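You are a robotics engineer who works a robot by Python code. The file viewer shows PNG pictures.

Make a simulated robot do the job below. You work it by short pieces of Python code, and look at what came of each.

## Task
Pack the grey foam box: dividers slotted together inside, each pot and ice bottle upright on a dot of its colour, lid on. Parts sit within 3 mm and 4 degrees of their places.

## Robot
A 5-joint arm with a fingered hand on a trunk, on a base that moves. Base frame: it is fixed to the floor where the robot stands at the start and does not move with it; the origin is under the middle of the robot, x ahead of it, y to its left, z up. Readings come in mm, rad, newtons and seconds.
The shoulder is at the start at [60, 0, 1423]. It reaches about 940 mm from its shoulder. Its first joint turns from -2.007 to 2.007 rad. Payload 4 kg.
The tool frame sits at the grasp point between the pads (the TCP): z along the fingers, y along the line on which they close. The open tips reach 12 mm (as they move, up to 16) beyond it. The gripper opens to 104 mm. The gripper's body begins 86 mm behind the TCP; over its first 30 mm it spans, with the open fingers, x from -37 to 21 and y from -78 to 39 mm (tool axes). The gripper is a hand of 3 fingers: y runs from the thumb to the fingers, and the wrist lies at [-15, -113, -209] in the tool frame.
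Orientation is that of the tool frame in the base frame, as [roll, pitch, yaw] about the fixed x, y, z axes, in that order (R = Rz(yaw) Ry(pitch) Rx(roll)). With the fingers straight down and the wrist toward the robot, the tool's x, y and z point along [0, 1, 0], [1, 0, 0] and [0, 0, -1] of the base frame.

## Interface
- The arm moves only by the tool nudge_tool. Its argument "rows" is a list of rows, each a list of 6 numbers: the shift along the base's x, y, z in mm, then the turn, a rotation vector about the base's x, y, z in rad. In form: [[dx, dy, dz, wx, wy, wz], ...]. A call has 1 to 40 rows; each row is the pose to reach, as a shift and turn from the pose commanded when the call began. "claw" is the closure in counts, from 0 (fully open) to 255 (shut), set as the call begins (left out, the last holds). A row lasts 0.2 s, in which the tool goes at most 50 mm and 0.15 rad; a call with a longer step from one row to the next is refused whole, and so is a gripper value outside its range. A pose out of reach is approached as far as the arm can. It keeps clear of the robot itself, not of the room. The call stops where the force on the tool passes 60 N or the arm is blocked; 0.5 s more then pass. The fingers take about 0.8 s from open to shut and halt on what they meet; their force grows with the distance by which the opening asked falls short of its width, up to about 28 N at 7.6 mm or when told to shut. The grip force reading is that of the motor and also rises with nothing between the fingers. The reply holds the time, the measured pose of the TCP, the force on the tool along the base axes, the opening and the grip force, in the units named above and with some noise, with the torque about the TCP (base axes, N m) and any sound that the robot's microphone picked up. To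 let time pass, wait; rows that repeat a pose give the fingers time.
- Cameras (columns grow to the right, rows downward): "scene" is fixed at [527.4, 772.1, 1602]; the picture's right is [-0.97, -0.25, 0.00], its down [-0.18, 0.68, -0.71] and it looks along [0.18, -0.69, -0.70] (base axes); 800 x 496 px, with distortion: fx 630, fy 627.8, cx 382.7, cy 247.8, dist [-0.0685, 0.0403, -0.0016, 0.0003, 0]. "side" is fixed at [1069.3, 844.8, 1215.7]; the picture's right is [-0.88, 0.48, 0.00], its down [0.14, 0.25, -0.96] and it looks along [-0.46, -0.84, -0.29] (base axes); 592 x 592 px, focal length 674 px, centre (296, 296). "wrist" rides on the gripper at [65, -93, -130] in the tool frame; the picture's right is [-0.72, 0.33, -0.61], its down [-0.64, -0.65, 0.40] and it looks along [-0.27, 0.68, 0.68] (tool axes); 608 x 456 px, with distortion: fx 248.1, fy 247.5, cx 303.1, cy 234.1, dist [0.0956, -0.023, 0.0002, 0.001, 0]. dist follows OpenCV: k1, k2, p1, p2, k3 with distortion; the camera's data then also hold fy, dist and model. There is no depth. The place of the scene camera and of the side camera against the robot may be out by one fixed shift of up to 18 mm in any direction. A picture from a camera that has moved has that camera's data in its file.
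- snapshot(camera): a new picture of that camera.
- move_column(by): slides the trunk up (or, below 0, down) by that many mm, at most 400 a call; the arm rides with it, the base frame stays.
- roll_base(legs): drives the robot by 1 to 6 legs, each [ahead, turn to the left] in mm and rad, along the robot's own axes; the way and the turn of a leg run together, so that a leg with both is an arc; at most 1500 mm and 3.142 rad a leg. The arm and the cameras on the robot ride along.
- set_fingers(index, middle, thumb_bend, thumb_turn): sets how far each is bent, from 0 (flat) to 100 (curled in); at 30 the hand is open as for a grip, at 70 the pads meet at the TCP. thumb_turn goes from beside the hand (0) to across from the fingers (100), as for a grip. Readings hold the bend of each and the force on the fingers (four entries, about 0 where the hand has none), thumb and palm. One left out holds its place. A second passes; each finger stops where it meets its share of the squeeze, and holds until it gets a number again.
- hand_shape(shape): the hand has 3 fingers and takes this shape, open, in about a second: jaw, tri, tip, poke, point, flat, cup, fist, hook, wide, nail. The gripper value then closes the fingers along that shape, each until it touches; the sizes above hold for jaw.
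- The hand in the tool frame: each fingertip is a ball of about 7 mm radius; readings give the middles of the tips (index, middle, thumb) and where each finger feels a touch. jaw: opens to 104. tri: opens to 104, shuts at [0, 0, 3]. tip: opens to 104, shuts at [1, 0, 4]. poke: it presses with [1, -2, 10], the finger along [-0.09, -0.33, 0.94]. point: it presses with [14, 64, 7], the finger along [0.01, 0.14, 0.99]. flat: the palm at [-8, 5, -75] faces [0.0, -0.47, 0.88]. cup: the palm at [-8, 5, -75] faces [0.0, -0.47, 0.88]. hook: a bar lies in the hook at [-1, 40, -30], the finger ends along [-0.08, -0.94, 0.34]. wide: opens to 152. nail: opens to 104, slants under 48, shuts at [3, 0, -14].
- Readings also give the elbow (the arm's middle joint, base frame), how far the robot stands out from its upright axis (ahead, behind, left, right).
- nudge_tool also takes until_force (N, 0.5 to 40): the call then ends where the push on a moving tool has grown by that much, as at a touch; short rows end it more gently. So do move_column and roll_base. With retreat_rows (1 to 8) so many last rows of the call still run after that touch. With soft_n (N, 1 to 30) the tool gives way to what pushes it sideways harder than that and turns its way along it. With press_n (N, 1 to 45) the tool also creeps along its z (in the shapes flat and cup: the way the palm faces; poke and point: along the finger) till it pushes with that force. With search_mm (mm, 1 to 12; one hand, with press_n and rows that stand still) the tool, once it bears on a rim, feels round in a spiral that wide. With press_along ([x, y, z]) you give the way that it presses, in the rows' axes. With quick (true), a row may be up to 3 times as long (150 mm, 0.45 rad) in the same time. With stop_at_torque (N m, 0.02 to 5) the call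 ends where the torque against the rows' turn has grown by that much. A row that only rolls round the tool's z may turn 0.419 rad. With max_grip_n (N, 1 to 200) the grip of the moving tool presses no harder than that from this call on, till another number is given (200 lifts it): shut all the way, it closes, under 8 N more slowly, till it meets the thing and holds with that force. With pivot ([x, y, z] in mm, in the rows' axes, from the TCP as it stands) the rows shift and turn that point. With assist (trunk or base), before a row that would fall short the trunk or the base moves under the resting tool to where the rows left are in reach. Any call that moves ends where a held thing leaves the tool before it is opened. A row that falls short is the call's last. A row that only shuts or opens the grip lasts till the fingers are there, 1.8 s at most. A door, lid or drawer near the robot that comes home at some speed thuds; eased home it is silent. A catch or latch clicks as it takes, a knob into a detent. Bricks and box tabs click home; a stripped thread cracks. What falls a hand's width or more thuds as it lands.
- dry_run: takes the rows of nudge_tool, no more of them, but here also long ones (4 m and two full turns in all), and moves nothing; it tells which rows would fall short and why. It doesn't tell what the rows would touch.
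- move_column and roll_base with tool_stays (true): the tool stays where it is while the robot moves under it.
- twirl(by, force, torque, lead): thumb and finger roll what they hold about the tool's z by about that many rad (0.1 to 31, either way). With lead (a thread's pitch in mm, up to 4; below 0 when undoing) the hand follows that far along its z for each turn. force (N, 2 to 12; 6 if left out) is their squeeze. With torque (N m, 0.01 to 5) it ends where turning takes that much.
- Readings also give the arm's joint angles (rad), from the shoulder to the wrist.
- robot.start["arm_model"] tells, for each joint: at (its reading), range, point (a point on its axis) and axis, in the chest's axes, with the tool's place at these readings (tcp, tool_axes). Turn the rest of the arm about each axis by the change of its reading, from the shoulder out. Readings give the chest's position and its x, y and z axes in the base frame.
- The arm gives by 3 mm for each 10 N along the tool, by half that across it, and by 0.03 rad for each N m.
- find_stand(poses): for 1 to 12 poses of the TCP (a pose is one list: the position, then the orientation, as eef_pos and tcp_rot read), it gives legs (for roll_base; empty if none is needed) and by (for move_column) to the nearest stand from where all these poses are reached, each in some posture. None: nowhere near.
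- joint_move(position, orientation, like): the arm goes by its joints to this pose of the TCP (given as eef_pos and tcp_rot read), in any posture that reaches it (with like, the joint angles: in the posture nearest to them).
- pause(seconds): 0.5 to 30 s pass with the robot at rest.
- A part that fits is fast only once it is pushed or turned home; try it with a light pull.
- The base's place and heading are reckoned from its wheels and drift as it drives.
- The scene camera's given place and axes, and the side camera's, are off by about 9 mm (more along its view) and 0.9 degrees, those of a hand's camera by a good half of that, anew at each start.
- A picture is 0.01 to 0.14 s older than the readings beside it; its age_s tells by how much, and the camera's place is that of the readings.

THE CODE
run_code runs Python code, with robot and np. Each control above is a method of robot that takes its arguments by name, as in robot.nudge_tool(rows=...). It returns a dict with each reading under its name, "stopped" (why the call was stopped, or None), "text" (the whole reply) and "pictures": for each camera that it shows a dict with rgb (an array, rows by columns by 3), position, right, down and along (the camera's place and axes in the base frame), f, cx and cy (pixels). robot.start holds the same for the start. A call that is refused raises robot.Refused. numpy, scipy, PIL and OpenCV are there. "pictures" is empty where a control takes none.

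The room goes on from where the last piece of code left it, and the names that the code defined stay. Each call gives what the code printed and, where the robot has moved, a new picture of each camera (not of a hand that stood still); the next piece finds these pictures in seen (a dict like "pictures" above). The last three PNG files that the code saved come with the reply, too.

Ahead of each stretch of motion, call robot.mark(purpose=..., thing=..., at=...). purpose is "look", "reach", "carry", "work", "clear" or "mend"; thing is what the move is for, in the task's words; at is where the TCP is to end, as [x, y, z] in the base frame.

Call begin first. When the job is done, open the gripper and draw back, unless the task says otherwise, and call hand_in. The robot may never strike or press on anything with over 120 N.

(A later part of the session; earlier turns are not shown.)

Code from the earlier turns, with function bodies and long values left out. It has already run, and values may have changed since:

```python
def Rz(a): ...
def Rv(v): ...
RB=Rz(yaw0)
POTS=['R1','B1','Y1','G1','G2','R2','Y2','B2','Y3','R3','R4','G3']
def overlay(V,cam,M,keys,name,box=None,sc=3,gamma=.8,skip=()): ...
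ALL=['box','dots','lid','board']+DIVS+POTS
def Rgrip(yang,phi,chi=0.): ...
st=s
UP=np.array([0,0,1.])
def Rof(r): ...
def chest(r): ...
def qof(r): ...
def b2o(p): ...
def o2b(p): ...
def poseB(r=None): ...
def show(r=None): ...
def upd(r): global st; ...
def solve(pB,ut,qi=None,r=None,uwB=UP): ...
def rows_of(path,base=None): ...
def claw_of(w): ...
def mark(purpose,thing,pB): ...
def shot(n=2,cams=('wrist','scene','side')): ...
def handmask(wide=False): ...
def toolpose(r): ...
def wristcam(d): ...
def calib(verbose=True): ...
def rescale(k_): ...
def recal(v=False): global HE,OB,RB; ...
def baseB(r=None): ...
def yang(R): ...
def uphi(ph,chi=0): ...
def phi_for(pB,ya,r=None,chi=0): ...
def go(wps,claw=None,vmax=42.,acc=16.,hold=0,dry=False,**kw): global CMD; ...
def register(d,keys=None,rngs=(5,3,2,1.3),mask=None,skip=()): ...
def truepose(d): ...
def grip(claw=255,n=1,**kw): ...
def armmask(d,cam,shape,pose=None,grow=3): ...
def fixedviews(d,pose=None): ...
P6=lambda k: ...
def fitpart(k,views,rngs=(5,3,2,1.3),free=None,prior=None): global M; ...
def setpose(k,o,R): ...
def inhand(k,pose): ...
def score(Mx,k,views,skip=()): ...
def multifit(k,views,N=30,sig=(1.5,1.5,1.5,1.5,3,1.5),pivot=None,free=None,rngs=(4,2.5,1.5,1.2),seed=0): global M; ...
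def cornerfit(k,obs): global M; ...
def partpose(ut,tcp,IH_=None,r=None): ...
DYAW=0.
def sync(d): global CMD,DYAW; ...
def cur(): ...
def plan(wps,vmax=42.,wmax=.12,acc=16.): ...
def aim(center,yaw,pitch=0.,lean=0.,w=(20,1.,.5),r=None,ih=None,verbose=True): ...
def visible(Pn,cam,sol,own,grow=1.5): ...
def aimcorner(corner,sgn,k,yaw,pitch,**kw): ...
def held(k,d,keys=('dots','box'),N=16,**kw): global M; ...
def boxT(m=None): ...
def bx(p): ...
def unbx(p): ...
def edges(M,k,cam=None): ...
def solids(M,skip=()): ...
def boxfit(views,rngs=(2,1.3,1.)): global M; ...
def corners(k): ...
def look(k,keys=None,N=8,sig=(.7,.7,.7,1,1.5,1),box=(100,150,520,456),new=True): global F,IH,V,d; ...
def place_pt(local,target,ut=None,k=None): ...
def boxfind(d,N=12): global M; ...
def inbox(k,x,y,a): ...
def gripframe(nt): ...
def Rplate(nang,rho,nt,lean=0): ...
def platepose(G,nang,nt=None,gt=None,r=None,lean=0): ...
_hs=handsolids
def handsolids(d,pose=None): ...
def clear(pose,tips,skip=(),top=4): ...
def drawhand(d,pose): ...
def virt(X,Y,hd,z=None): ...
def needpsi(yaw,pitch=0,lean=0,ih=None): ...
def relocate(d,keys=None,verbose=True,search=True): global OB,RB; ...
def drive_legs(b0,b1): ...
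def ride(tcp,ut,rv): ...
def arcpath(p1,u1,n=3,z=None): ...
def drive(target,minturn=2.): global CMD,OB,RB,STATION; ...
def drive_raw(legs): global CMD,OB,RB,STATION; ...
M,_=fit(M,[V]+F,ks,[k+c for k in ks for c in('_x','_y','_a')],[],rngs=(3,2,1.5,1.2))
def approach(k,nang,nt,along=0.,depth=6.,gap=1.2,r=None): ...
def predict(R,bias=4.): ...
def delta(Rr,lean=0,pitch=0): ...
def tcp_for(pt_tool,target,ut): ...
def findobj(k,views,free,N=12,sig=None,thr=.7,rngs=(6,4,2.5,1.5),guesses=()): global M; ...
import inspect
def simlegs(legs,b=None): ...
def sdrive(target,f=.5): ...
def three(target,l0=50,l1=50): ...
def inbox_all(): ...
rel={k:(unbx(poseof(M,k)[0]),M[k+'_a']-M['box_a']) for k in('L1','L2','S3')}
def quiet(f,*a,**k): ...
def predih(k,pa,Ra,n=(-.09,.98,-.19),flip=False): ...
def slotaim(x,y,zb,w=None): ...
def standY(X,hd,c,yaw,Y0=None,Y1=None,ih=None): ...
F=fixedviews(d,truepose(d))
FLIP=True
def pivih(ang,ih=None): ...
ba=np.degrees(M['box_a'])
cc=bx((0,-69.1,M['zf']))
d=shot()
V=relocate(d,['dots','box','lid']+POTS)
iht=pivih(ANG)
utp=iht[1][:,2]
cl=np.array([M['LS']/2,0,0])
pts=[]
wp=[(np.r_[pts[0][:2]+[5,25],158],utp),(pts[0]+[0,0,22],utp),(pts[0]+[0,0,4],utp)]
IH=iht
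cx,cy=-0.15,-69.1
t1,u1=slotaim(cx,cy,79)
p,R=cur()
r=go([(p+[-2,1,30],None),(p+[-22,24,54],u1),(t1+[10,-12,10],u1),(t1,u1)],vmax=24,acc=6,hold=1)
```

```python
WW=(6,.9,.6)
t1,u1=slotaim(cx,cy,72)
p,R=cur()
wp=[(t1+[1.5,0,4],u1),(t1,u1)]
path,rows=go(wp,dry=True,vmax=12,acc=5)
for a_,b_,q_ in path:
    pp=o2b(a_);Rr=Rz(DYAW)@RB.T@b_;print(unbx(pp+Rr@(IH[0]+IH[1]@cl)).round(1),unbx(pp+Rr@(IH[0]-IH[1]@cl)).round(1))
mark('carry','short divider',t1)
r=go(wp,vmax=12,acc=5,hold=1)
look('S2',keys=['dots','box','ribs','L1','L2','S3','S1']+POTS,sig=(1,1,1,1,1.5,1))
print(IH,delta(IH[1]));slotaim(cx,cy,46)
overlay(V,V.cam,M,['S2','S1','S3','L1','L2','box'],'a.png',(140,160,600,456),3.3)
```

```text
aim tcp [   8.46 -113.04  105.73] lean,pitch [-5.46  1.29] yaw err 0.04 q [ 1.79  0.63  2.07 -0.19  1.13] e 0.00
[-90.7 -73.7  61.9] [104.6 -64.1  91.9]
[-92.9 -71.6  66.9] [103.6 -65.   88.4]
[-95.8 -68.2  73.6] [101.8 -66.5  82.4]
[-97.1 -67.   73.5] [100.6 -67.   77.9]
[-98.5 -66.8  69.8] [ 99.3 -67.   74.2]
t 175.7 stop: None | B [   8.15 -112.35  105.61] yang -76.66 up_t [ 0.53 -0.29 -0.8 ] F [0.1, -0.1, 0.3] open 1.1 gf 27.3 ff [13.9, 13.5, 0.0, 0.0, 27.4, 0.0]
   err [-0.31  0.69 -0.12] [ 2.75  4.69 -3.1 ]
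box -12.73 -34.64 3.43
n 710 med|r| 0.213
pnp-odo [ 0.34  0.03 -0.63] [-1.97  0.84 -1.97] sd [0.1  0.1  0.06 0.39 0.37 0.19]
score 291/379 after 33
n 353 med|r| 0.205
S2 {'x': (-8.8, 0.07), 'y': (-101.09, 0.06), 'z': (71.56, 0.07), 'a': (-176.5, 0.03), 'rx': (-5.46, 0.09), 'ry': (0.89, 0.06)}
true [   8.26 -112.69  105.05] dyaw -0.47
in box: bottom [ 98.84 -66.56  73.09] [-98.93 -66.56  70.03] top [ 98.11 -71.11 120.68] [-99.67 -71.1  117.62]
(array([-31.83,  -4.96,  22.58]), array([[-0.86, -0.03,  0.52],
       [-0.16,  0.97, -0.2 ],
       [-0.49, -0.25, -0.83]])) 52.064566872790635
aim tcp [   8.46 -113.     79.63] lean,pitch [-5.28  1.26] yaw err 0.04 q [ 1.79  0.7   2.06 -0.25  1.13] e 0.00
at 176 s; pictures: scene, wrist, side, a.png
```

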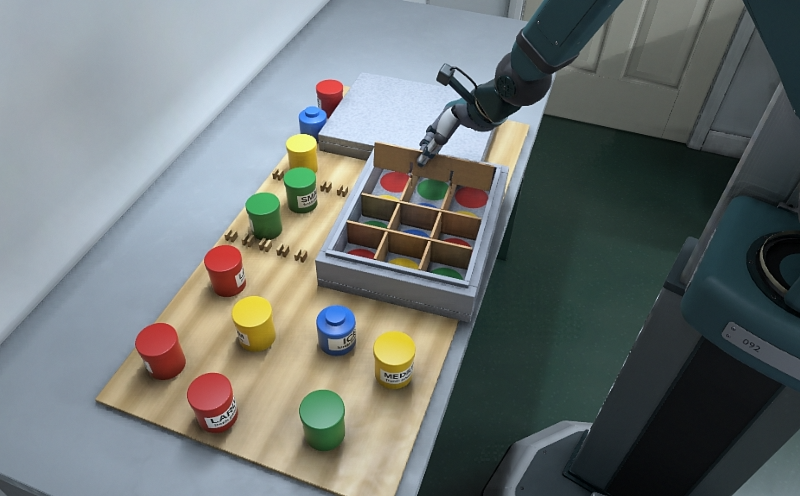

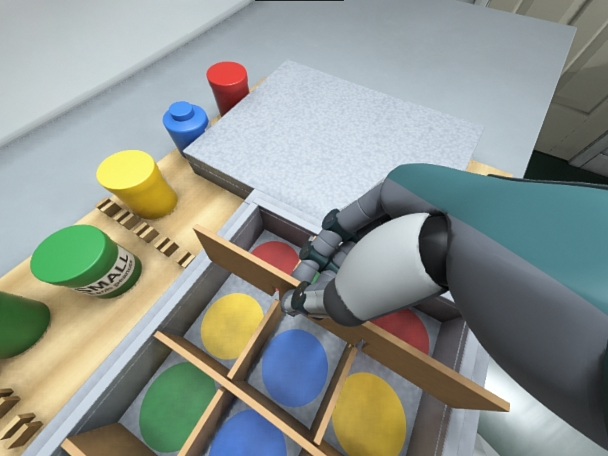

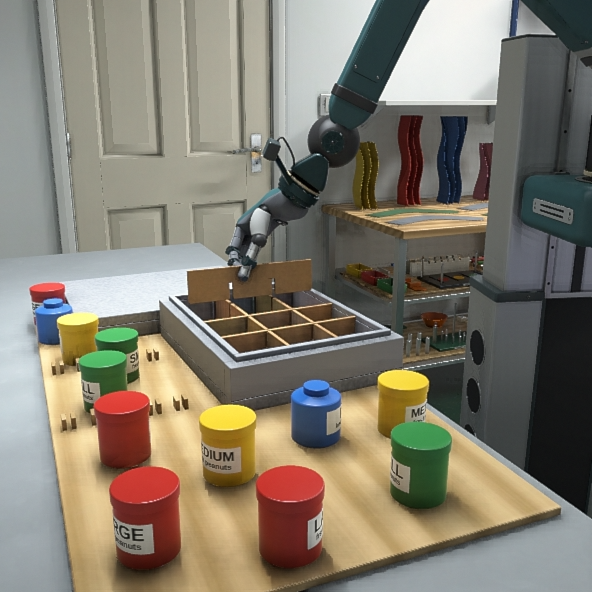

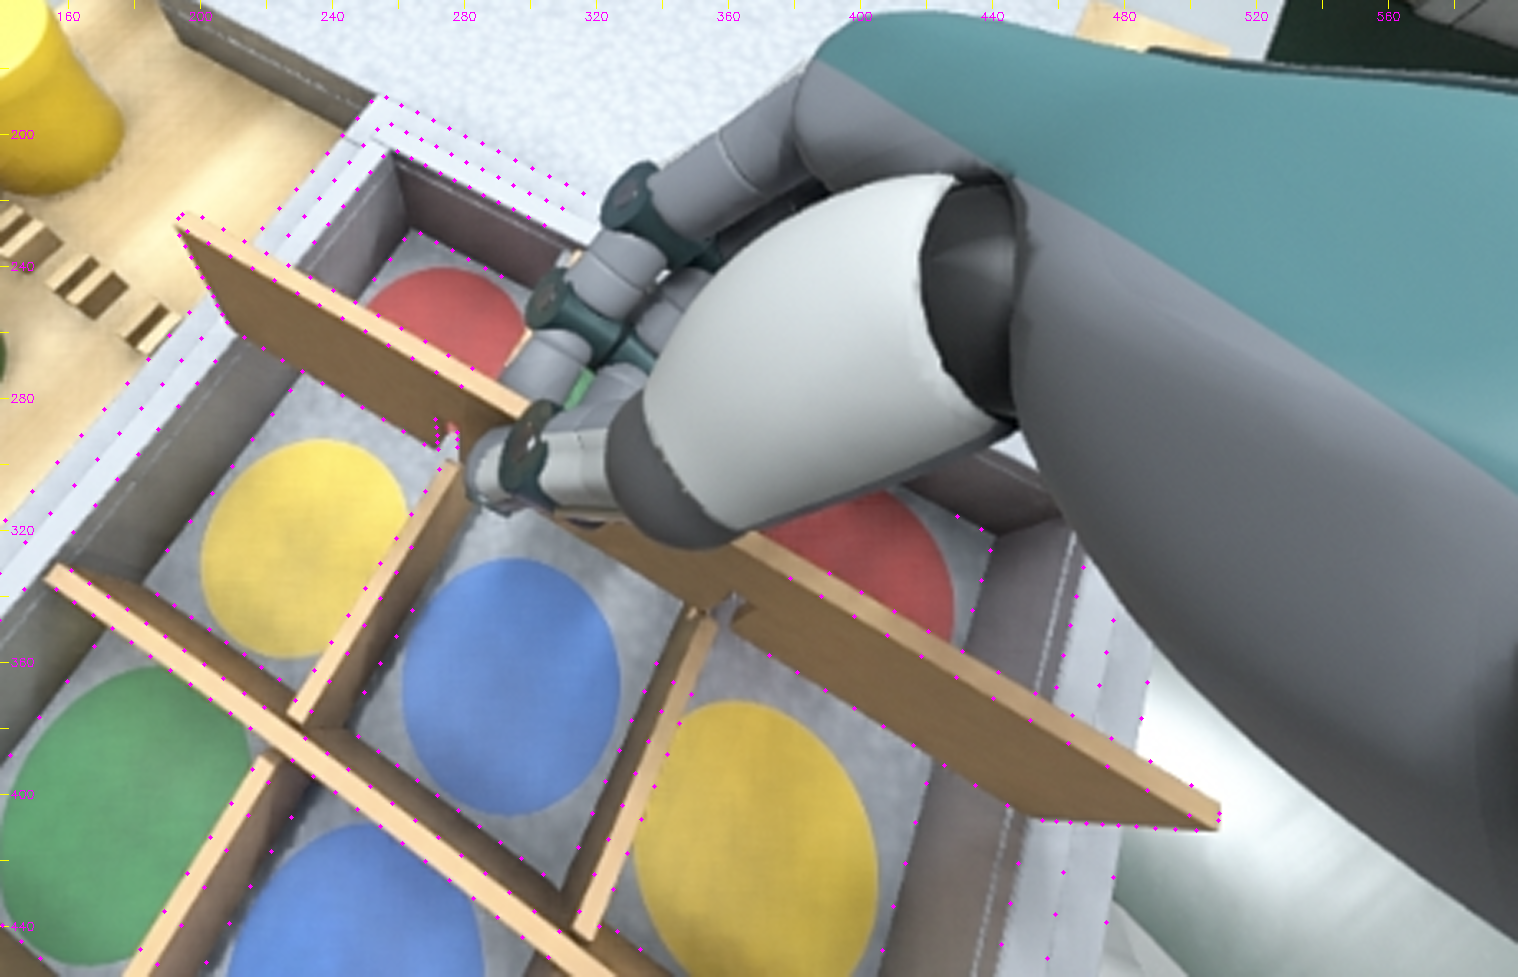

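```python
t1,u1=slotaim(cx+.1,cy,46)
mark('carry','short divider',t1)
p,R=cur()
r=go([(np.r_[t1[:2],p[2]-2],u1),(t1,u1)],vmax=4,acc=3,hold=1,until_force=4)
look('S2',keys=['dots','box','ribs','L1','L2','S3','S1']+POTS,sig=(.7,.7,.7,1,1,1))
print(IH,delta(IH[1]))
Mk=dict(M)
for k in('L1','L2','S3'):
    findobj(k,[V]+F,[k+'_x',k+'_y',k+'_a',k+'_rx'],sig=[.5,.5,.003,.01],guesses=[(0,0,0,0)],rngs=(2,1.5,1.2));corners(k)
M=Mk
overlay(V,V.cam,M,['S2','S1','S3','L1','L2','box'],'a.png',(140,160,600,456),3.3)
```

```text
aim tcp [   8.56 -112.99   79.63] lean,pitch [-5.29  1.26] yaw err 0.04 q [ 1.79  0.7   2.06 -0.25  1.13] e 0.00
t 177.7 stop: None | B [   8.59 -112.38   81.71] yang -76.47 up_t [ 0.54 -0.28 -0.79] F [-0.5, -0.9, -0.7] open 1.1 gf 27.5 ff [13.9, 13.5, 0.0, 0.1, 27.4, 0.1]
   err [0.03 0.62 2.08] [ 0.82 -5.47 -4.55]
box -12.72 -34.67 3.43
n 664 med|r| 0.238
pnp-odo [-0.05  0.54 -1.33] [-2.97 -0.3  -2.37] sd [0.08 0.08 0.05 0.35 0.32 0.19]
score 235/285 after 35
n 278 med|r| 0.197
S2 {'x': (-8.22, 0.1), 'y': (-100.95, 0.07), 'z': (46.73, 0.08), 'a': (-176.43, 0.03), 'rx': (-5.15, 0.09), 'ry': (1.59, 0.07)}
true [   8.48 -112.39   80.53] dyaw -0.37
in box: bottom [ 99.38 -66.41  49.47] [-98.34 -66.44  43.99] top [ 98.06 -70.7   97.07] [-99.66 -70.73  91.6 ]
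(array([-31.89,  -4.96,  22.59]), array([[-0.86, -0.03,  0.52],
       [-0.16,  0.97, -0.2 ],
       [-0.49, -0.25, -0.83]])) 52.03907299032423
L1 score 0.91 n 162 [ 21.48 -33.81  93.2   -0.06]
in box: bottom [  33.64 -134.15   17.77] [ 34.74 131.78  17.77] top [  33.59 -134.15   65.58] [ 34.69 131.78  65.58]
L2 score 0.92 n 154 [-46.42 -38.53 -86.87  -0.12]
in box: bottom [-33.2  131.14  17.77] [ -34.55 -134.8    17.77] top [-33.1  131.14  65.58] [ -34.45 -134.8    65.58]
S3 score 0.92 n 218 [-12.76 -36.1    3.28   0.17]
in box: bottom [-99.03  -1.16  17.77] [98.77 -1.69 17.77] top [-99.03  -1.3   65.58] [98.77 -1.83 65.58]
at 178 s; pictures: scene, wrist, side, a.png
```

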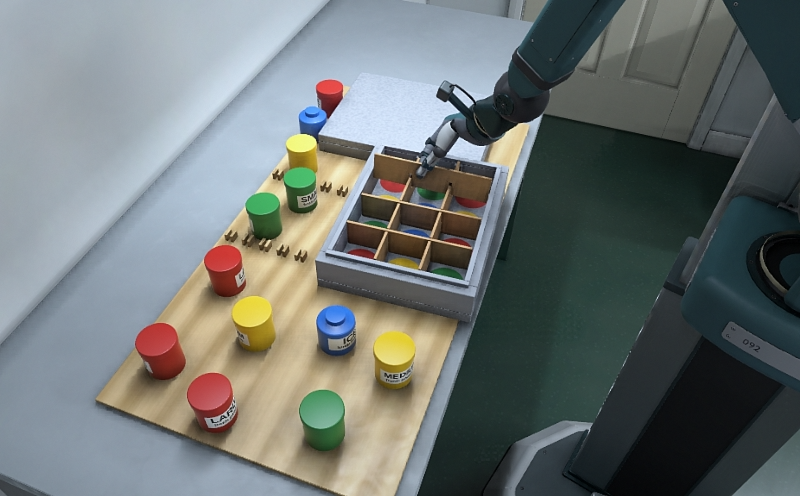

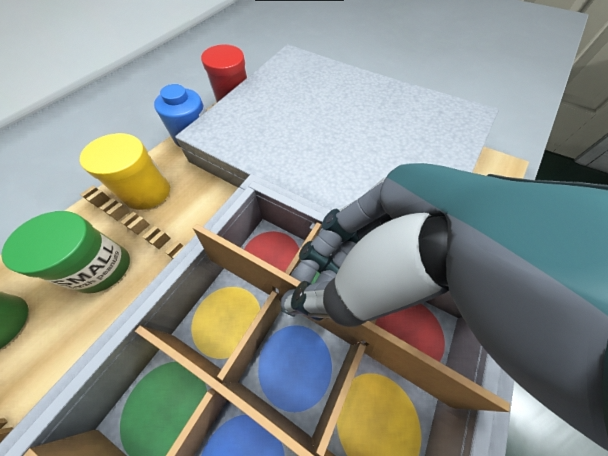

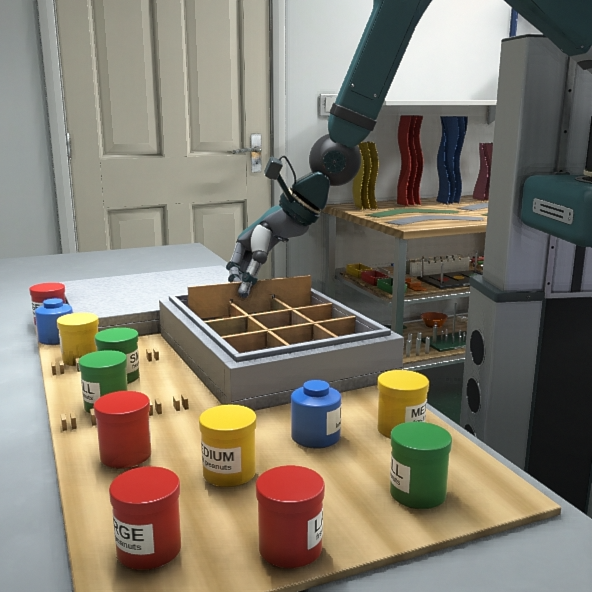

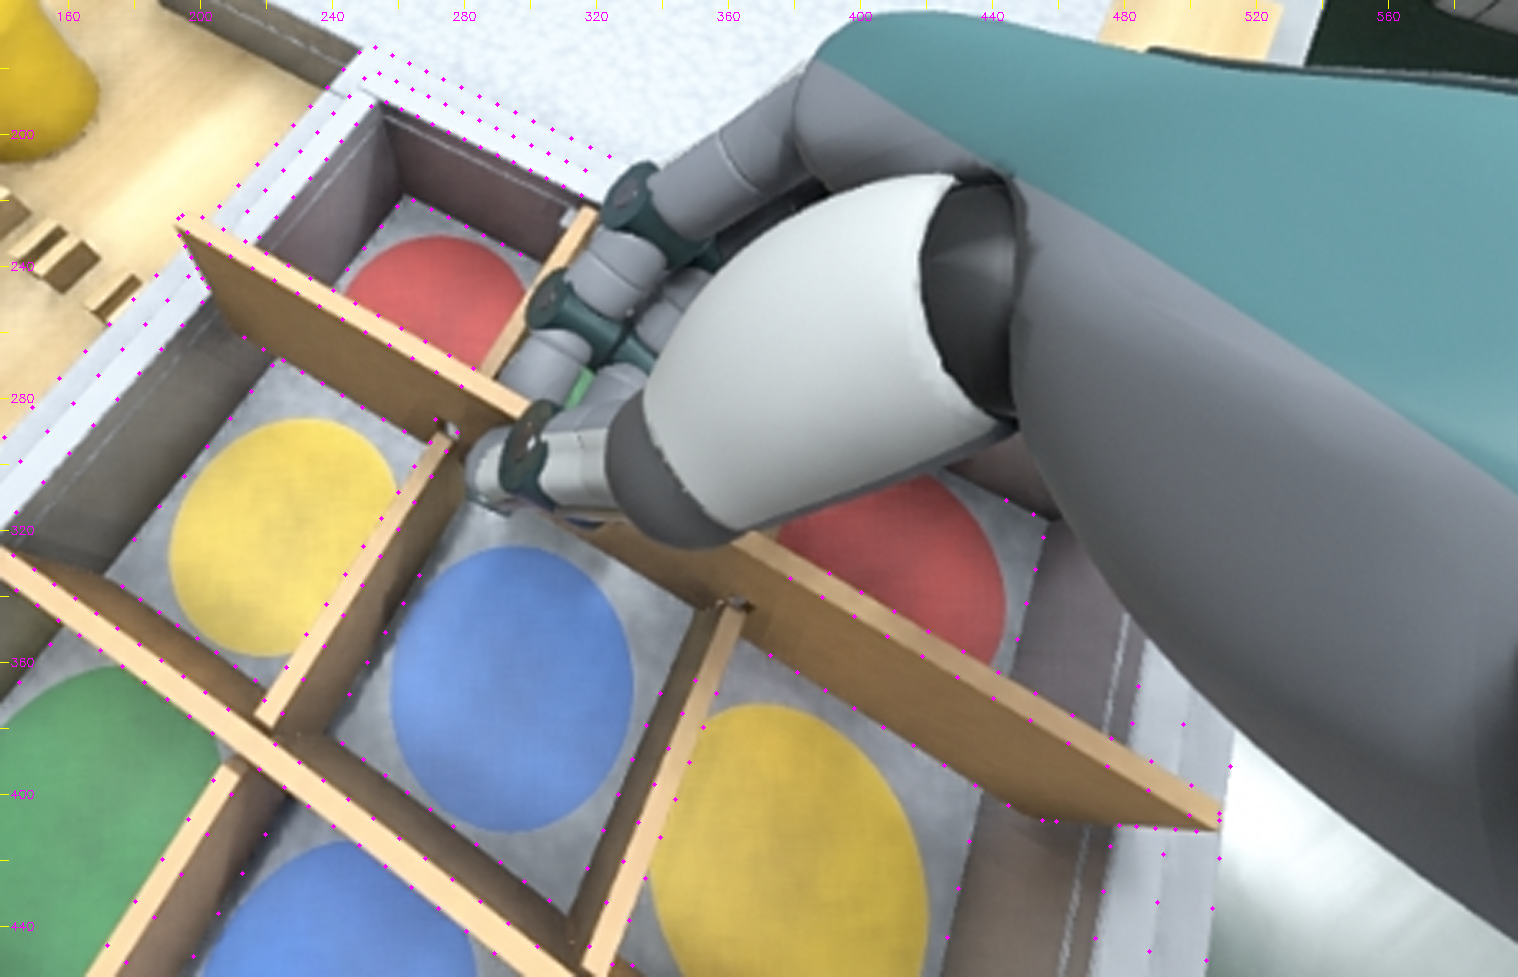

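```python
def slotaim(x,y,zb,w=None):
    w=w or WW;ba=np.degrees(M['box_a'])+(180 if FLIP else 0);aim(bx((x,y,zb)),ba,w=w,verbose=False);le,pi,ye=aim.last
    up=Rz(np.radians(ba+ye))@Rv([np.radians(le),0,0])@Rv([0,np.radians(pi),0])@UP
    h=24+max(0,(41.6-zb)/2)
    return aim(bx((x,y,zb))-np.r_[up[:2]*h,0],ba,w=w)
cy=-69.25
wp=[slotaim(cx,cy,z) for z in(44.5,40,30,M['zf']+.3)]
mark('carry','short divider',wp[-1][0])
r=go(wp,vmax=3.2,acc=2,hold=1,until_force=9)
print(r['fingertips'],r['finger forces'])
look('S2',keys=['dots','box','ribs','L1','L2','S3','S1']+POTS,sig=(.7,.7,.7,1,1.5,1))
print(IH,delta(IH[1]))
overlay(V,V.cam,M,['S2','S1','S3','L1','L2','box'],'a.png',(140,160,600,456),3.3)
```

```text
aim tcp [   8.55 -113.19   78.16] lean,pitch [-5.35  1.27] yaw err 0.04 q [ 1.79  0.7   2.06 -0.25  1.13] e 0.00
aim tcp [   8.56 -113.12   73.66] lean,pitch [-5.36  1.27] yaw err 0.04 q [ 1.79  0.71  2.05 -0.26  1.13] e 0.00
aim tcp [   8.64 -112.68   63.65] lean,pitch [-5.39  1.27] yaw err 0.04 q [ 1.79  0.74  2.05 -0.28  1.13] e 0.00
aim tcp [   8.73 -112.16   51.71] lean,pitch [-5.43  1.28] yaw err 0.04 q [ 1.79  0.77  2.04 -0.3   1.13] e 0.00
t 180.3 stop: None | B [   9.57 -112.62   51.61] yang -76.71 up_t [ 0.54 -0.29 -0.79] F [0.2, 0.9, 1.0] open 1.1 gf 26.8 ff [12.4, 14.1, 0.0, 0.0, 28.0, 0.0]
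   err [ 0.84 -0.46 -0.1 ] [ 2.22  1.68 -5.05]
[[6.2, -4.3, -4.9], [-11.0, -4.2, -6.4], [-0.7, -16.5, 4.7]] [12.4, 14.1, 0.0, 0.0, 28.0, 0.0]
box -12.89 -35.27 3.35
n 606 med|r| 0.305
pnp-odo [-0.13  1.52  0.21] [-6.64  2.68 -3.55] sd [0.07 0.08 0.04 0.37 0.29 0.2 ]
score 183/212 after 5
n 202 med|r| 0.157
S2 {'x': (-9.16, 0.2), 'y': (-101.3, 0.07), 'z': (19.16, 0.1), 'a': (-176.82, 0.04), 'rx': (-3.95, 0.1), 'ry': (0.5, 0.09)}
true [   8.84 -112.28   52.05] dyaw -0.95
in box: bottom [ 98.76 -66.47  20.02] [-99.03 -65.79  18.29] top [ 98.33 -69.77  67.72] [-99.46 -69.08  65.99]
(array([-32.37,  -4.88,  21.33]), array([[-0.85, -0.02,  0.53],
       [-0.16,  0.96, -0.22],
       [-0.5 , -0.27, -0.82]])) 53.806327922794054
at 180 s; pictures: scene, wrist, side, a.png
```

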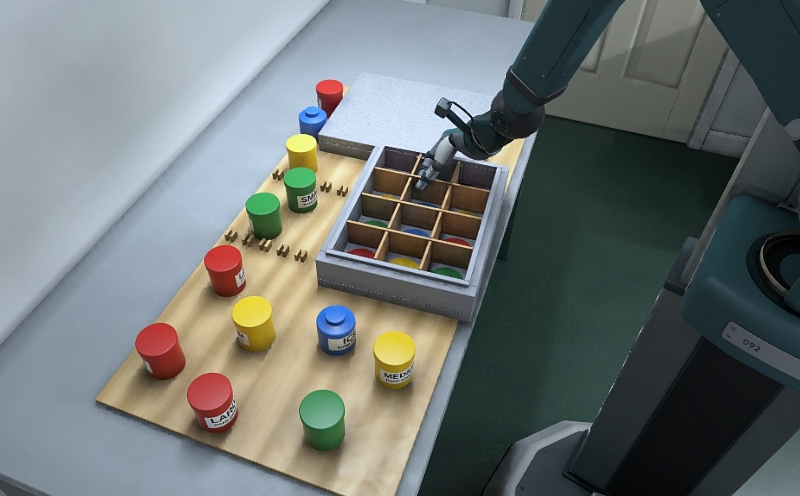

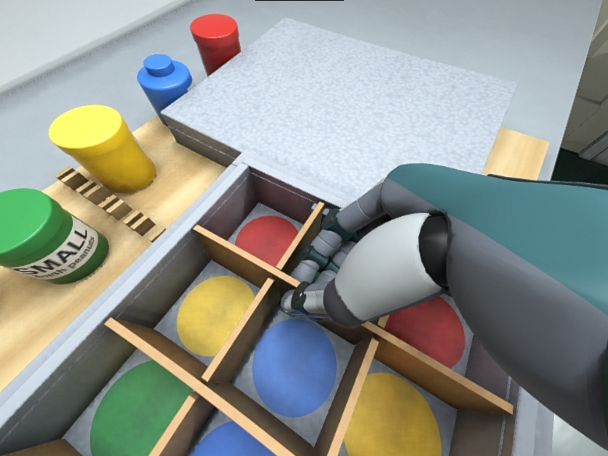

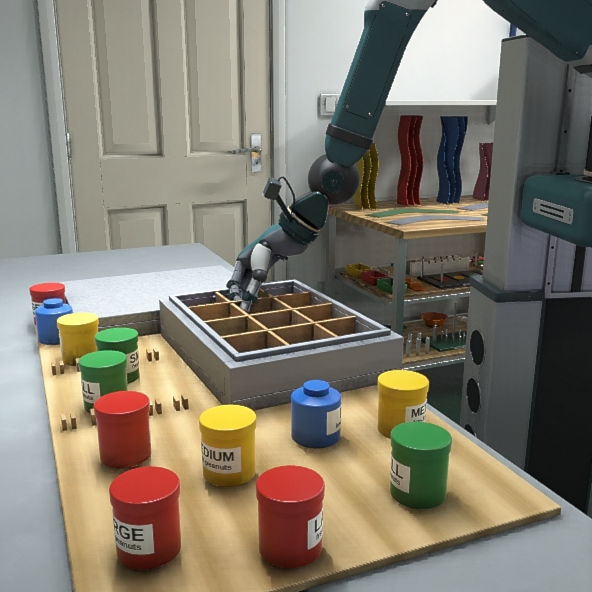

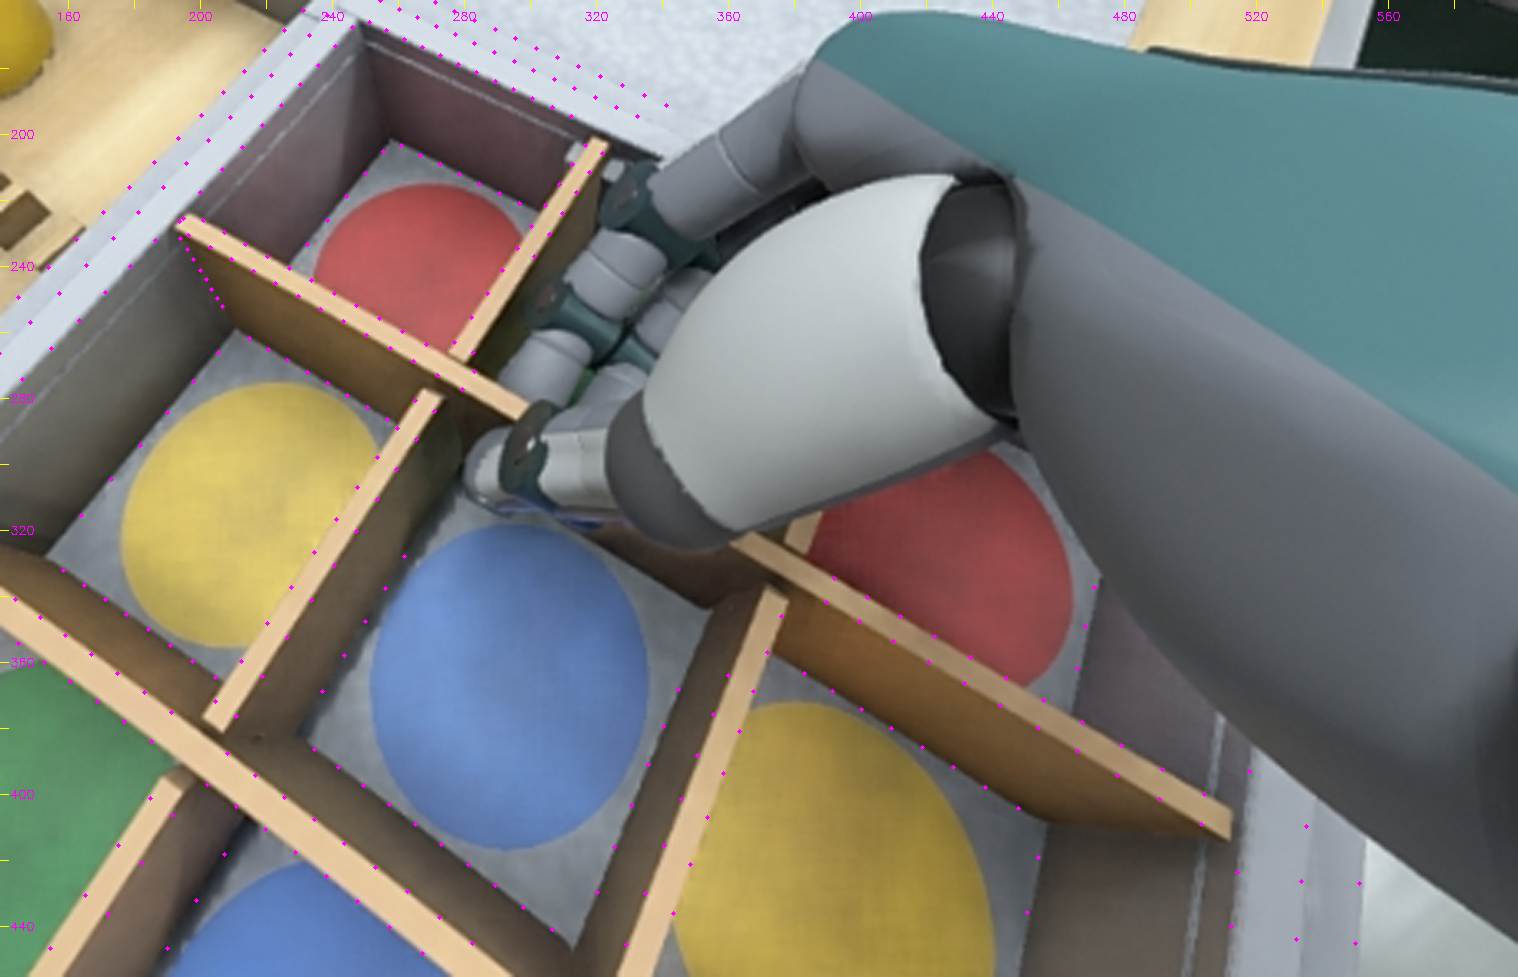

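```python
mark('clear','short divider',cur()[0]+[0,0,60])
upd(robot.set_fingers(index=73,middle=73,thumb_bend=50));print(st['fingertips'],st['bend'],st['finger forces'])
d=shot();rel['S2']=(np.array([-.15,-69.2,0]),np.pi);boxfind(d);inbox_all()
V=register(d,['dots','box','lid']+POTS);sync(d);F=fixedviews(d,truepose(d));print(clear(truepose(d),st['fingertips']))
for k in('S2',):
    findobj(k,[V]+F,P6(k),sig=[.5,.5,.3,.003,.01,.003],guesses=[(0,)*6],rngs=(2,1.5,1.2));corners(k)
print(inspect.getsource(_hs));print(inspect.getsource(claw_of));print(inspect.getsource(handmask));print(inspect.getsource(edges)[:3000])
```

```text
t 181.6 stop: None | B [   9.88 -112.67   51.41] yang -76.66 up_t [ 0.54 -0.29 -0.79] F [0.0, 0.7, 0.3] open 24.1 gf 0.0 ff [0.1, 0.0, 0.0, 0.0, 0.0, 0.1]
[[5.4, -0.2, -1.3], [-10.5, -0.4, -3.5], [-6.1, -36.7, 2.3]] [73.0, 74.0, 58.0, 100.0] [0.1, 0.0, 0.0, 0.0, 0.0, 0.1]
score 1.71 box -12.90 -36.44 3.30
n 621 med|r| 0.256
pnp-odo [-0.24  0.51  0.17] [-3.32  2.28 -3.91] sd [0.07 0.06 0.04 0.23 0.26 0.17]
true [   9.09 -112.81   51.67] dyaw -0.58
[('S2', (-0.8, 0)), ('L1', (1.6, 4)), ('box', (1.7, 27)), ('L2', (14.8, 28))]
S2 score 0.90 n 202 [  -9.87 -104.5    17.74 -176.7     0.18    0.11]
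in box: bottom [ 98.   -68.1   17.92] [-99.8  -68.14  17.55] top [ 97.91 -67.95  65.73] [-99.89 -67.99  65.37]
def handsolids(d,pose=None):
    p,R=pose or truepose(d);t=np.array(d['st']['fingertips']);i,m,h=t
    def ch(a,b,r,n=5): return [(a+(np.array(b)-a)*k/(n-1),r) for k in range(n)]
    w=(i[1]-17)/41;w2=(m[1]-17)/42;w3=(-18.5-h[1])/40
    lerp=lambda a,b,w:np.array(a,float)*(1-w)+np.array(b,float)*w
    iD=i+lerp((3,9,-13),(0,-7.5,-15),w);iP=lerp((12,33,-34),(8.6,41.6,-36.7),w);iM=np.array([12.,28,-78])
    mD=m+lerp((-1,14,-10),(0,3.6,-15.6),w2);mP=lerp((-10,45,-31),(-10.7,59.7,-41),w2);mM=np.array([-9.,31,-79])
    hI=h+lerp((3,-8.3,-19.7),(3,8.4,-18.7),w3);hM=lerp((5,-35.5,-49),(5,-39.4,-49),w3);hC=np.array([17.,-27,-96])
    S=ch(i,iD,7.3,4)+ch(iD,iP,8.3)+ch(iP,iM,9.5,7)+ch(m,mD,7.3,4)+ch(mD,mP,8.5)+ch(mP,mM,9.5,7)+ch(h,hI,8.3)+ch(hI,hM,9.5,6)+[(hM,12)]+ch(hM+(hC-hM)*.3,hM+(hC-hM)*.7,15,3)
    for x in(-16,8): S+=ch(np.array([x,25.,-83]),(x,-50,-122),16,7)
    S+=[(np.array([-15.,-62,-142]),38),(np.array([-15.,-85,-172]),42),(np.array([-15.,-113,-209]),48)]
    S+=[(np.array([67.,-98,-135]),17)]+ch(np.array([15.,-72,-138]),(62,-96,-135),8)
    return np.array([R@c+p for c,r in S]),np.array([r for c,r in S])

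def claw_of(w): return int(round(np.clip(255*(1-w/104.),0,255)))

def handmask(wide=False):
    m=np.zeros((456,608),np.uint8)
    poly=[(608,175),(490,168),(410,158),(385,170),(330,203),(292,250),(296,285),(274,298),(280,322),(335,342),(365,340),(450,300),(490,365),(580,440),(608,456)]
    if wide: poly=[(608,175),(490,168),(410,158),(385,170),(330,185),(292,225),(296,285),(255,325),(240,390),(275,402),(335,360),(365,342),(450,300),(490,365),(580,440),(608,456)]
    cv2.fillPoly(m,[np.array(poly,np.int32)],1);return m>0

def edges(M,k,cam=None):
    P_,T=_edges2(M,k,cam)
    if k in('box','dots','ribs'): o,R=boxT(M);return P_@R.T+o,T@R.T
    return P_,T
at 182 s; pictures: scene, wrist, side
```

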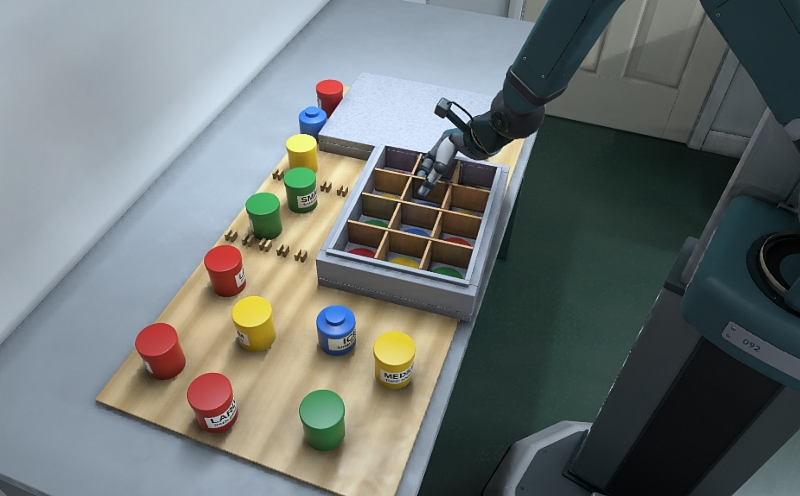

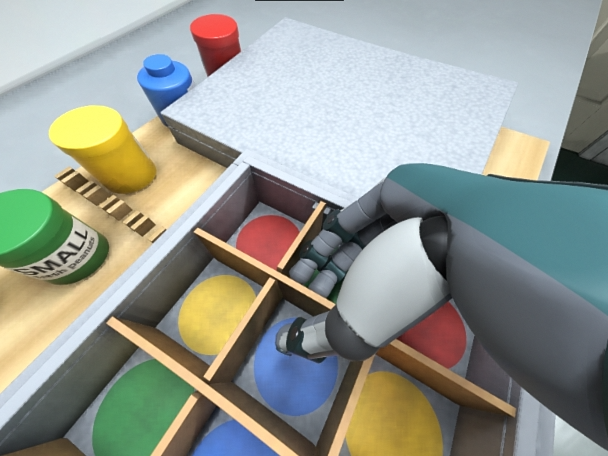

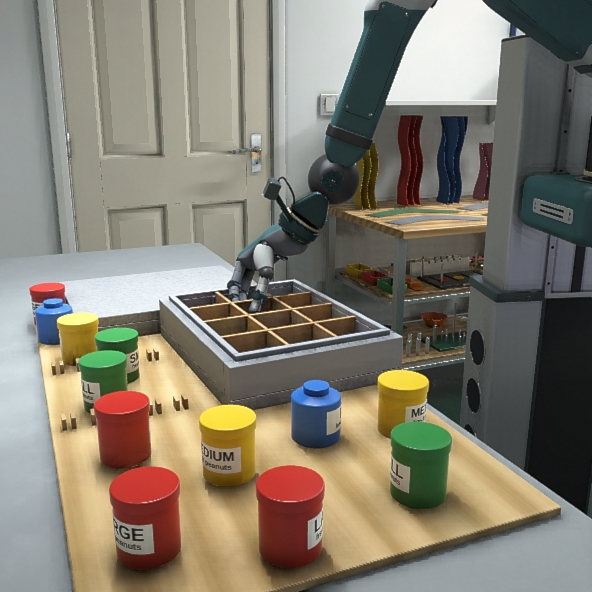

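```python
p,R=cur()
tg=p+[-1,27,0]
mark('mend','foam box',tg)
r=go([(tg,None)],vmax=5,acc=3)
print(r['finger forces'])
d=shot();M['box_y']+=24;inbox_all();boxfind(d);inbox_all()
V=register(d,['dots','box','lid']+POTS);sync(d);F=fixedviews(d,truepose(d));print(clear(truepose(d),st['fingertips']))
overlay(V,V.cam,M,['S2','S1','S3','L1','L2','box'],'a.png',(140,160,600,456),3.3)
```

```text
t 183.5 stop: None | B [  6.86 -87.01  53.41] yang -74.48 up_t [ 0.54 -0.29 -0.79] F [-0.6, -0.1, -0.1] open 20.2 gf 0.0 ff [0.3, 0.1, 0.1, 0.1, 0.0, 0.0]
   err [-1.23 -1.2   1.73] [  6.23  -5.91 -12.91]
[0.3, 0.1, 0.1, 0.1, 0.0, 0.0]
score 1.72 box -15.22 -13.16 4.27
n 678 med|r| 0.221
pnp-odo [ 1.42  1.27 -0.9 ] [-3.08  2.87 -3.07] sd [0.06 0.06 0.04 0.2  0.25 0.17]
true [  7.68 -86.33  52.56] dyaw -0.53
[('S2', (-4.0, 0)), ('L1', (0.1, 4)), ('box', (4.0, 27)), ('L2', (15.8, 28))]
at 184 s; pictures: scene, wrist, side, a.png
```

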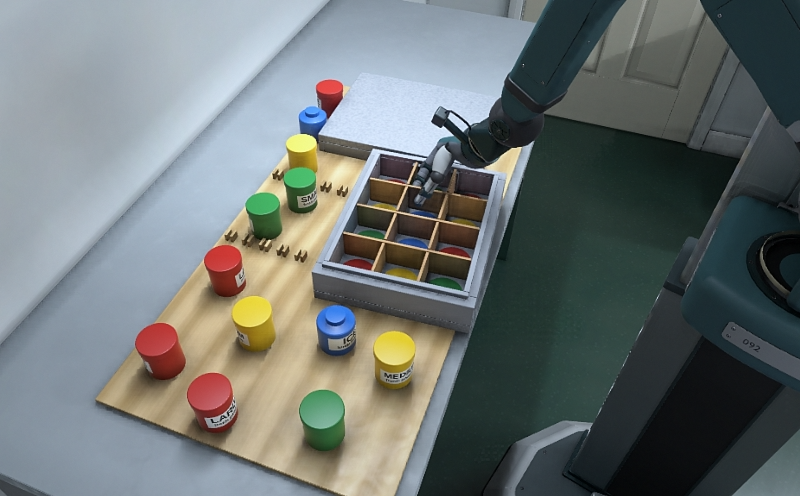

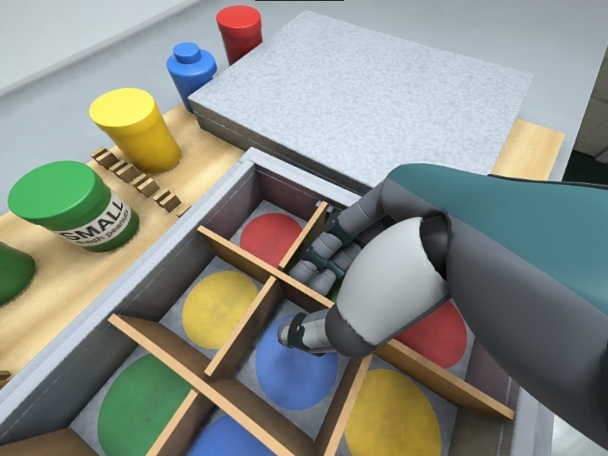

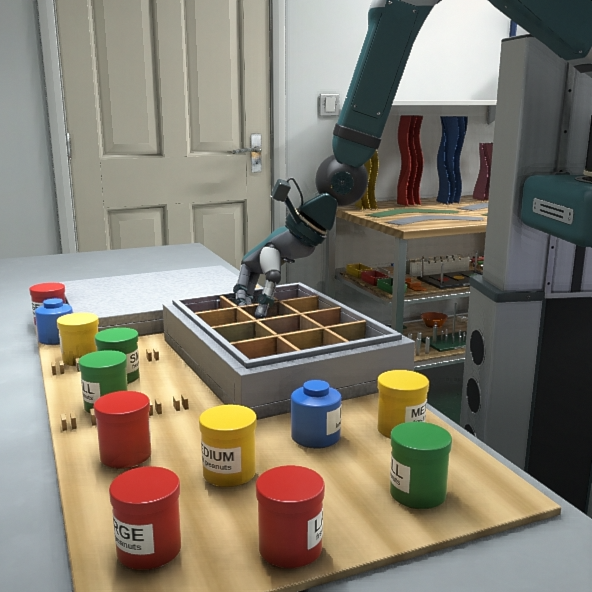

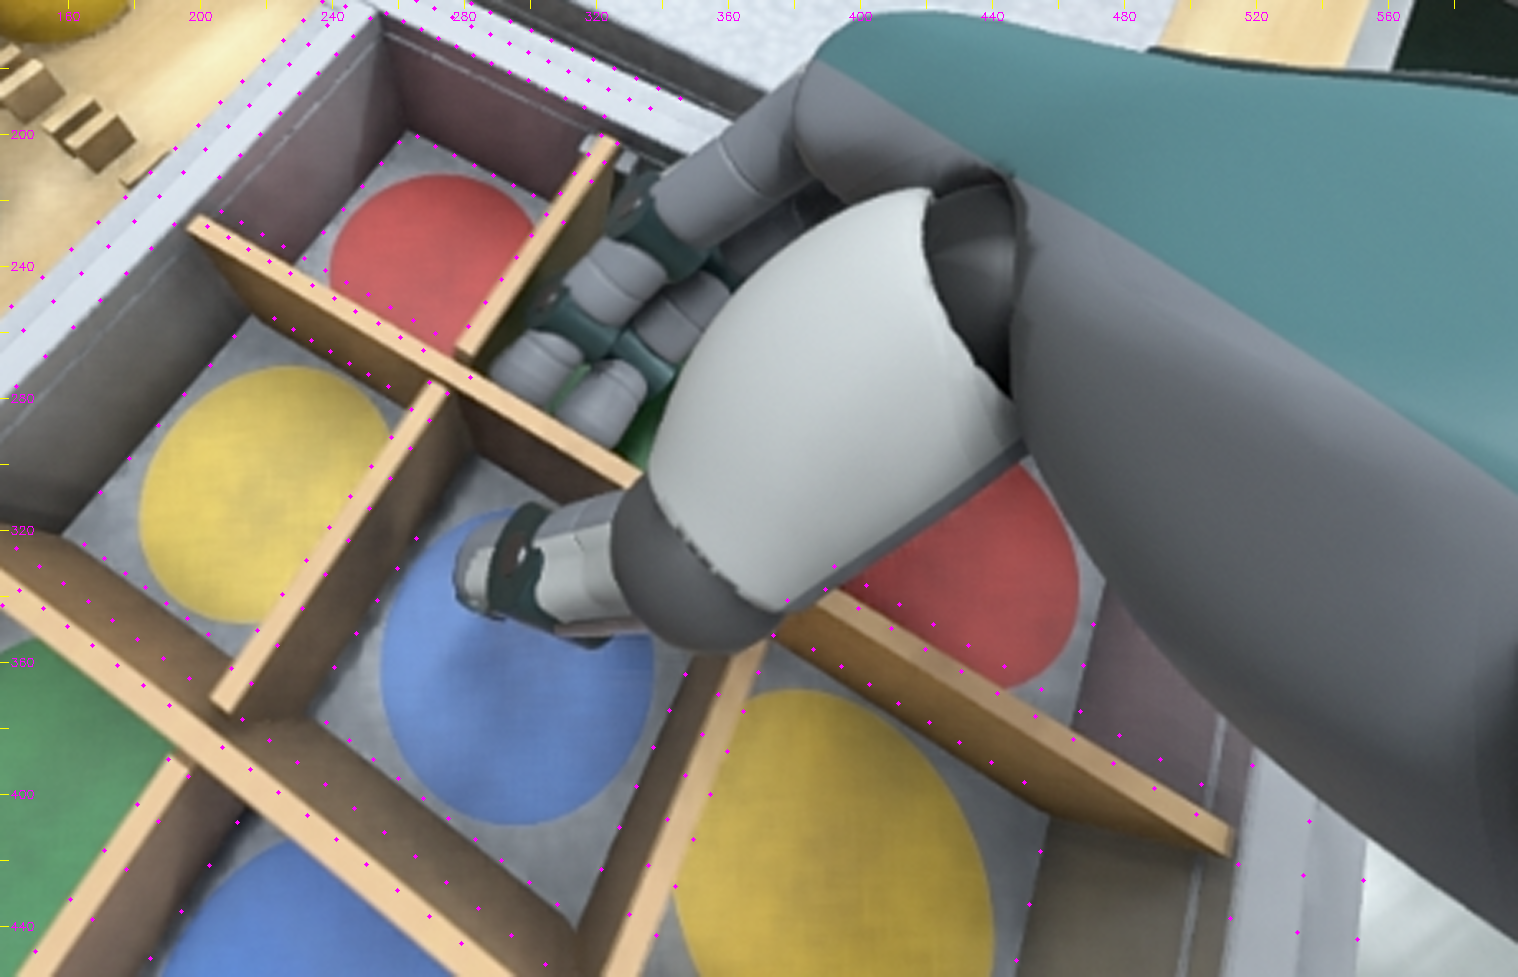

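```python
def jawtips(w):
    t=(w-20)/84.
    return [[6.2+.6*t,17.2+40.8*t,3.9-1.3*t],[-11.3+.9*t,16.9+42.1*t,4.3-.7*t],[.7-1.2*t,-18.5-40.1*t,3.2-1.2*t]]
PC=np.array([-1.8,-.8,3.4])   # pot axis at tip height, tool frame
def potpose(xy,zb,ut,depth=5.,r=None,pc=None):
    "tool pose holding a pot whose bottom is at zb"
    pc=PC if pc is None else pc;tg=np.r_[xy[:2],zb+M['hp']-depth];tcp=tg.copy()
    for i in range(3):
        a_,b_,q,e=solve(tcp,ut,None if r else qof(st),r=r);Rb=Rz(DYAW)@RB.T@b_;tcp=tg-Rb@pc
    return tcp,Rb,q,e
ORDER=[('R4',(-68,-102)),('G3',(0,-102)),('R3',(68,-102)),('Y3',(-68,-34)),('B2',(0,-34)),('Y2',(68,-34)),('R2',(-68,34))]
Mk=dict(M)
for k,cxy in ORDER:
    c=bx((*cxy,M['zf']))
    for ph,chi in((0,0),(-8,0),(8,0),(8,10)):
        ut=uphi(ph,chi);t,Rb,q,e=potpose(c,M['zf']+1,ut);w=27 if k[0]=='B' else 53
        print(k,cxy,(ph,chi),'yaw in box %.1f'%(yang(Rb)-np.degrees(M['box_a'])),'q1 %.2f e %.1f'%(q[0],e),clear((t,Rb),jawtips(w),skip=(k,),top=2),clear((t,Rb),jawtips(w+8),skip=(k,),top=2))
    M[k+'_x'],M[k+'_y'],M[k+'_z']=c
M=Mk
```

```text
R4 (-68, -102) (0, 0) yaw in box -34.6 q1 1.83 e 0.0 [('box', (1.6, 16)), ('L2', (1.9, 0))] [('box', (0.6, 16)), ('L2', (2.0, 0))]
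R4 (-68, -102) (-8, 0) yaw in box -23.0 q1 1.81 e 0.0 [('box', (0.3, 32)), ('L2', (0.7, 0))] [('box', (0.1, 32)), ('L2', (1.2, 0))]
R4 (-68, -102) (8, 0) yaw in box -46.0 q1 1.85 e 0.0 [('box', (-1.2, 16)), ('S2', (3.1, 32))] [('box', (-1.2, 16)), ('S2', (2.3, 32))]
R4 (-68, -102) (8, 10) yaw in box -49.7 q1 1.85 e 0.0 [('box', (-6.4, 16)), ('L2', (-1.6, 0))] [('box', (-7.8, 16)), ('L2', (-3.2, 0))]
G3 (0, -102) (0, 0) yaw in box -30.5 q1 1.76 e 0.0 [('L1', (1.9, 0)), ('L2', (2.5, 32))] [('box', (1.5, 16)), ('L2', (1.7, 32))]
G3 (0, -102) (-8, 0) yaw in box -19.1 q1 1.75 e 0.0 [('L1', (0.7, 0)), ('L2', (1.3, 32))] [('R4', (0.8, 32)), ('L1', (1.3, 0))]
G3 (0, -102) (8, 0) yaw in box -41.9 q1 1.78 e 0.0 [('box', (-0.8, 16)), ('L1', (3.1, 0))] [('box', (-1.2, 16)), ('S2', (2.9, 32))]
G3 (0, -102) (8, 10) yaw in box -45.5 q1 1.78 e 0.0 [('box', (-5.3, 16)), ('L1', (-2.3, 0))] [('box', (-7.8, 16)), ('L1', (-3.4, 0))]
R3 (68, -102) (0, 0) yaw in box -27.3 q1 1.71 e 0.0 [('box', (0.6, 0)), ('L1', (2.1, 32))] [('box', (0.4, 16)), ('L1', (1.7, 32))]
R3 (68, -102) (-8, 0) yaw in box -16.0 q1 1.69 e 0.0 [('box', (-0.5, 0)), ('L1', (1.3, 32))] [('G3', (-0.6, 32)), ('box', (-0.4, 0))]
R3 (68, -102) (8, 0) yaw in box -38.5 q1 1.72 e 0.0 [('box', (-0.2, 16)), ('L1', (4.1, 32))] [('box', (-1.1, 16)), ('L1', (2.7, 32))]
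R3 (68, -102) (8, 10) yaw in box -42.2 q1 1.72 e 0.0 [('box', (-4.2, 16)), ('S2', (9.2, 32))] [('box', (-6.9, 16)), ('S2', (9.0, 32))]
Y3 (-68, -34) (0, 0) yaw in box -27.4 q1 1.71 e 0.0 [('box', (0.9, 32)), ('L2', (1.9, 0))] [('box', (0.4, 32)), ('L2', (1.5, 16))]
Y3 (-68, -34) (-8, 0) yaw in box -15.8 q1 1.69 e 0.0 [('box', (0.0, 32)), ('L2', (0.7, 0))] [('box', (0.1, 32)), ('L2', (1.3, 0))]
Y3 (-68, -34) (8, 0) yaw in box -38.9 q1 1.73 e 0.0 [('S2', (1.3, 16)), ('L2', (3.0, 0))] [('S2', (0.4, 16)), ('box', (1.6, 32))]
Y3 (-68, -34) (8, 10) yaw in box -42.6 q1 1.73 e 0.0 [('S2', (-3.1, 16)), ('L2', (-2.6, 0))] [('S2', (-5.8, 16)), ('L2', (-3.4, 0))]
B2 (0, -34) (0, 0) yaw in box -23.9 q1 1.65 e 0.0 [('L1', (5.2, 0)), ('L2', (8.4, 32))] [('L1', (3.1, 0)), ('L2', (5.7, 32))]
B2 (0, -34) (-8, 0) yaw in box -12.5 q1 1.63 e 0.0 [('L1', (4.6, 0)), ('L2', (6.8, 32))] [('L1', (2.1, 0)), ('L2', (4.1, 32))]
B2 (0, -34) (8, 0) yaw in box -35.3 q1 1.66 e 0.0 [('L1', (6.5, 0)), ('S2', (7.3, 17))] [('L1', (4.6, 0)), ('S2', (5.9, 16))]
B2 (0, -34) (8, 10) yaw in box -39.0 q1 1.67 e 0.0 [('S2', (2.9, 20)), ('L1', (4.6, 0))] [('L1', (1.8, 0)), ('S2', (1.8, 17))]
Y2 (68, -34) (0, 0) yaw in box -21.2 q1 1.60 e 0.0 [('box', (0.6, 0)), ('L1', (1.7, 32))] [('box', (0.0, 16)), ('L1', (1.7, 32))]
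Y2 (68, -34) (-8, 0) yaw in box -9.9 q1 1.58 e 0.0 [('box', (-0.5, 0)), ('L1', (1.3, 32))] [('box', (-0.4, 0)), ('L1', (1.4, 32))]
Y2 (68, -34) (8, 0) yaw in box -32.5 q1 1.61 e 0.0 [('box', (1.8, 0)), ('S2', (2.9, 16))] [('box', (0.4, 16)), ('S2', (1.6, 16))]
Y2 (68, -34) (8, 10) yaw in box -36.2 q1 1.62 e 0.0 [('box', (-4.1, 0)), ('S2', (-1.6, 17))] [('box', (-4.6, 0)), ('S2', (-3.3, 16))]
R2 (-68, 34) (0, 0) yaw in box -19.1 q1 1.56 e 0.0 [('box', (0.4, 32)), ('L2', (1.6, 16))] [('box', (0.4, 32)), ('L2', (1.3, 16))]
R2 (-68, 34) (-8, 0) yaw in box -7.5 q1 1.54 e 0.0 [('box', (-0.0, 32)), ('L2', (0.7, 0))] [('box', (0.1, 32)), ('L2', (1.3, 0))]
R2 (-68, 34) (8, 0) yaw in box -30.7 q1 1.58 e 0.0 [('box', (1.6, 32)), ('L2', (2.8, 16))] [('box', (0.7, 32)), ('L2', (0.8, 16))]
R2 (-68, 34) (8, 10) yaw in box -34.4 q1 1.59 e 0.0 [('L2', (-2.8, 0)), ('S3', (-1.0, 17))] [('L2', (-3.4, 0)), ('S3', (-2.5, 16))]
at 184 s; pictures: none, as the robot has not moved
```

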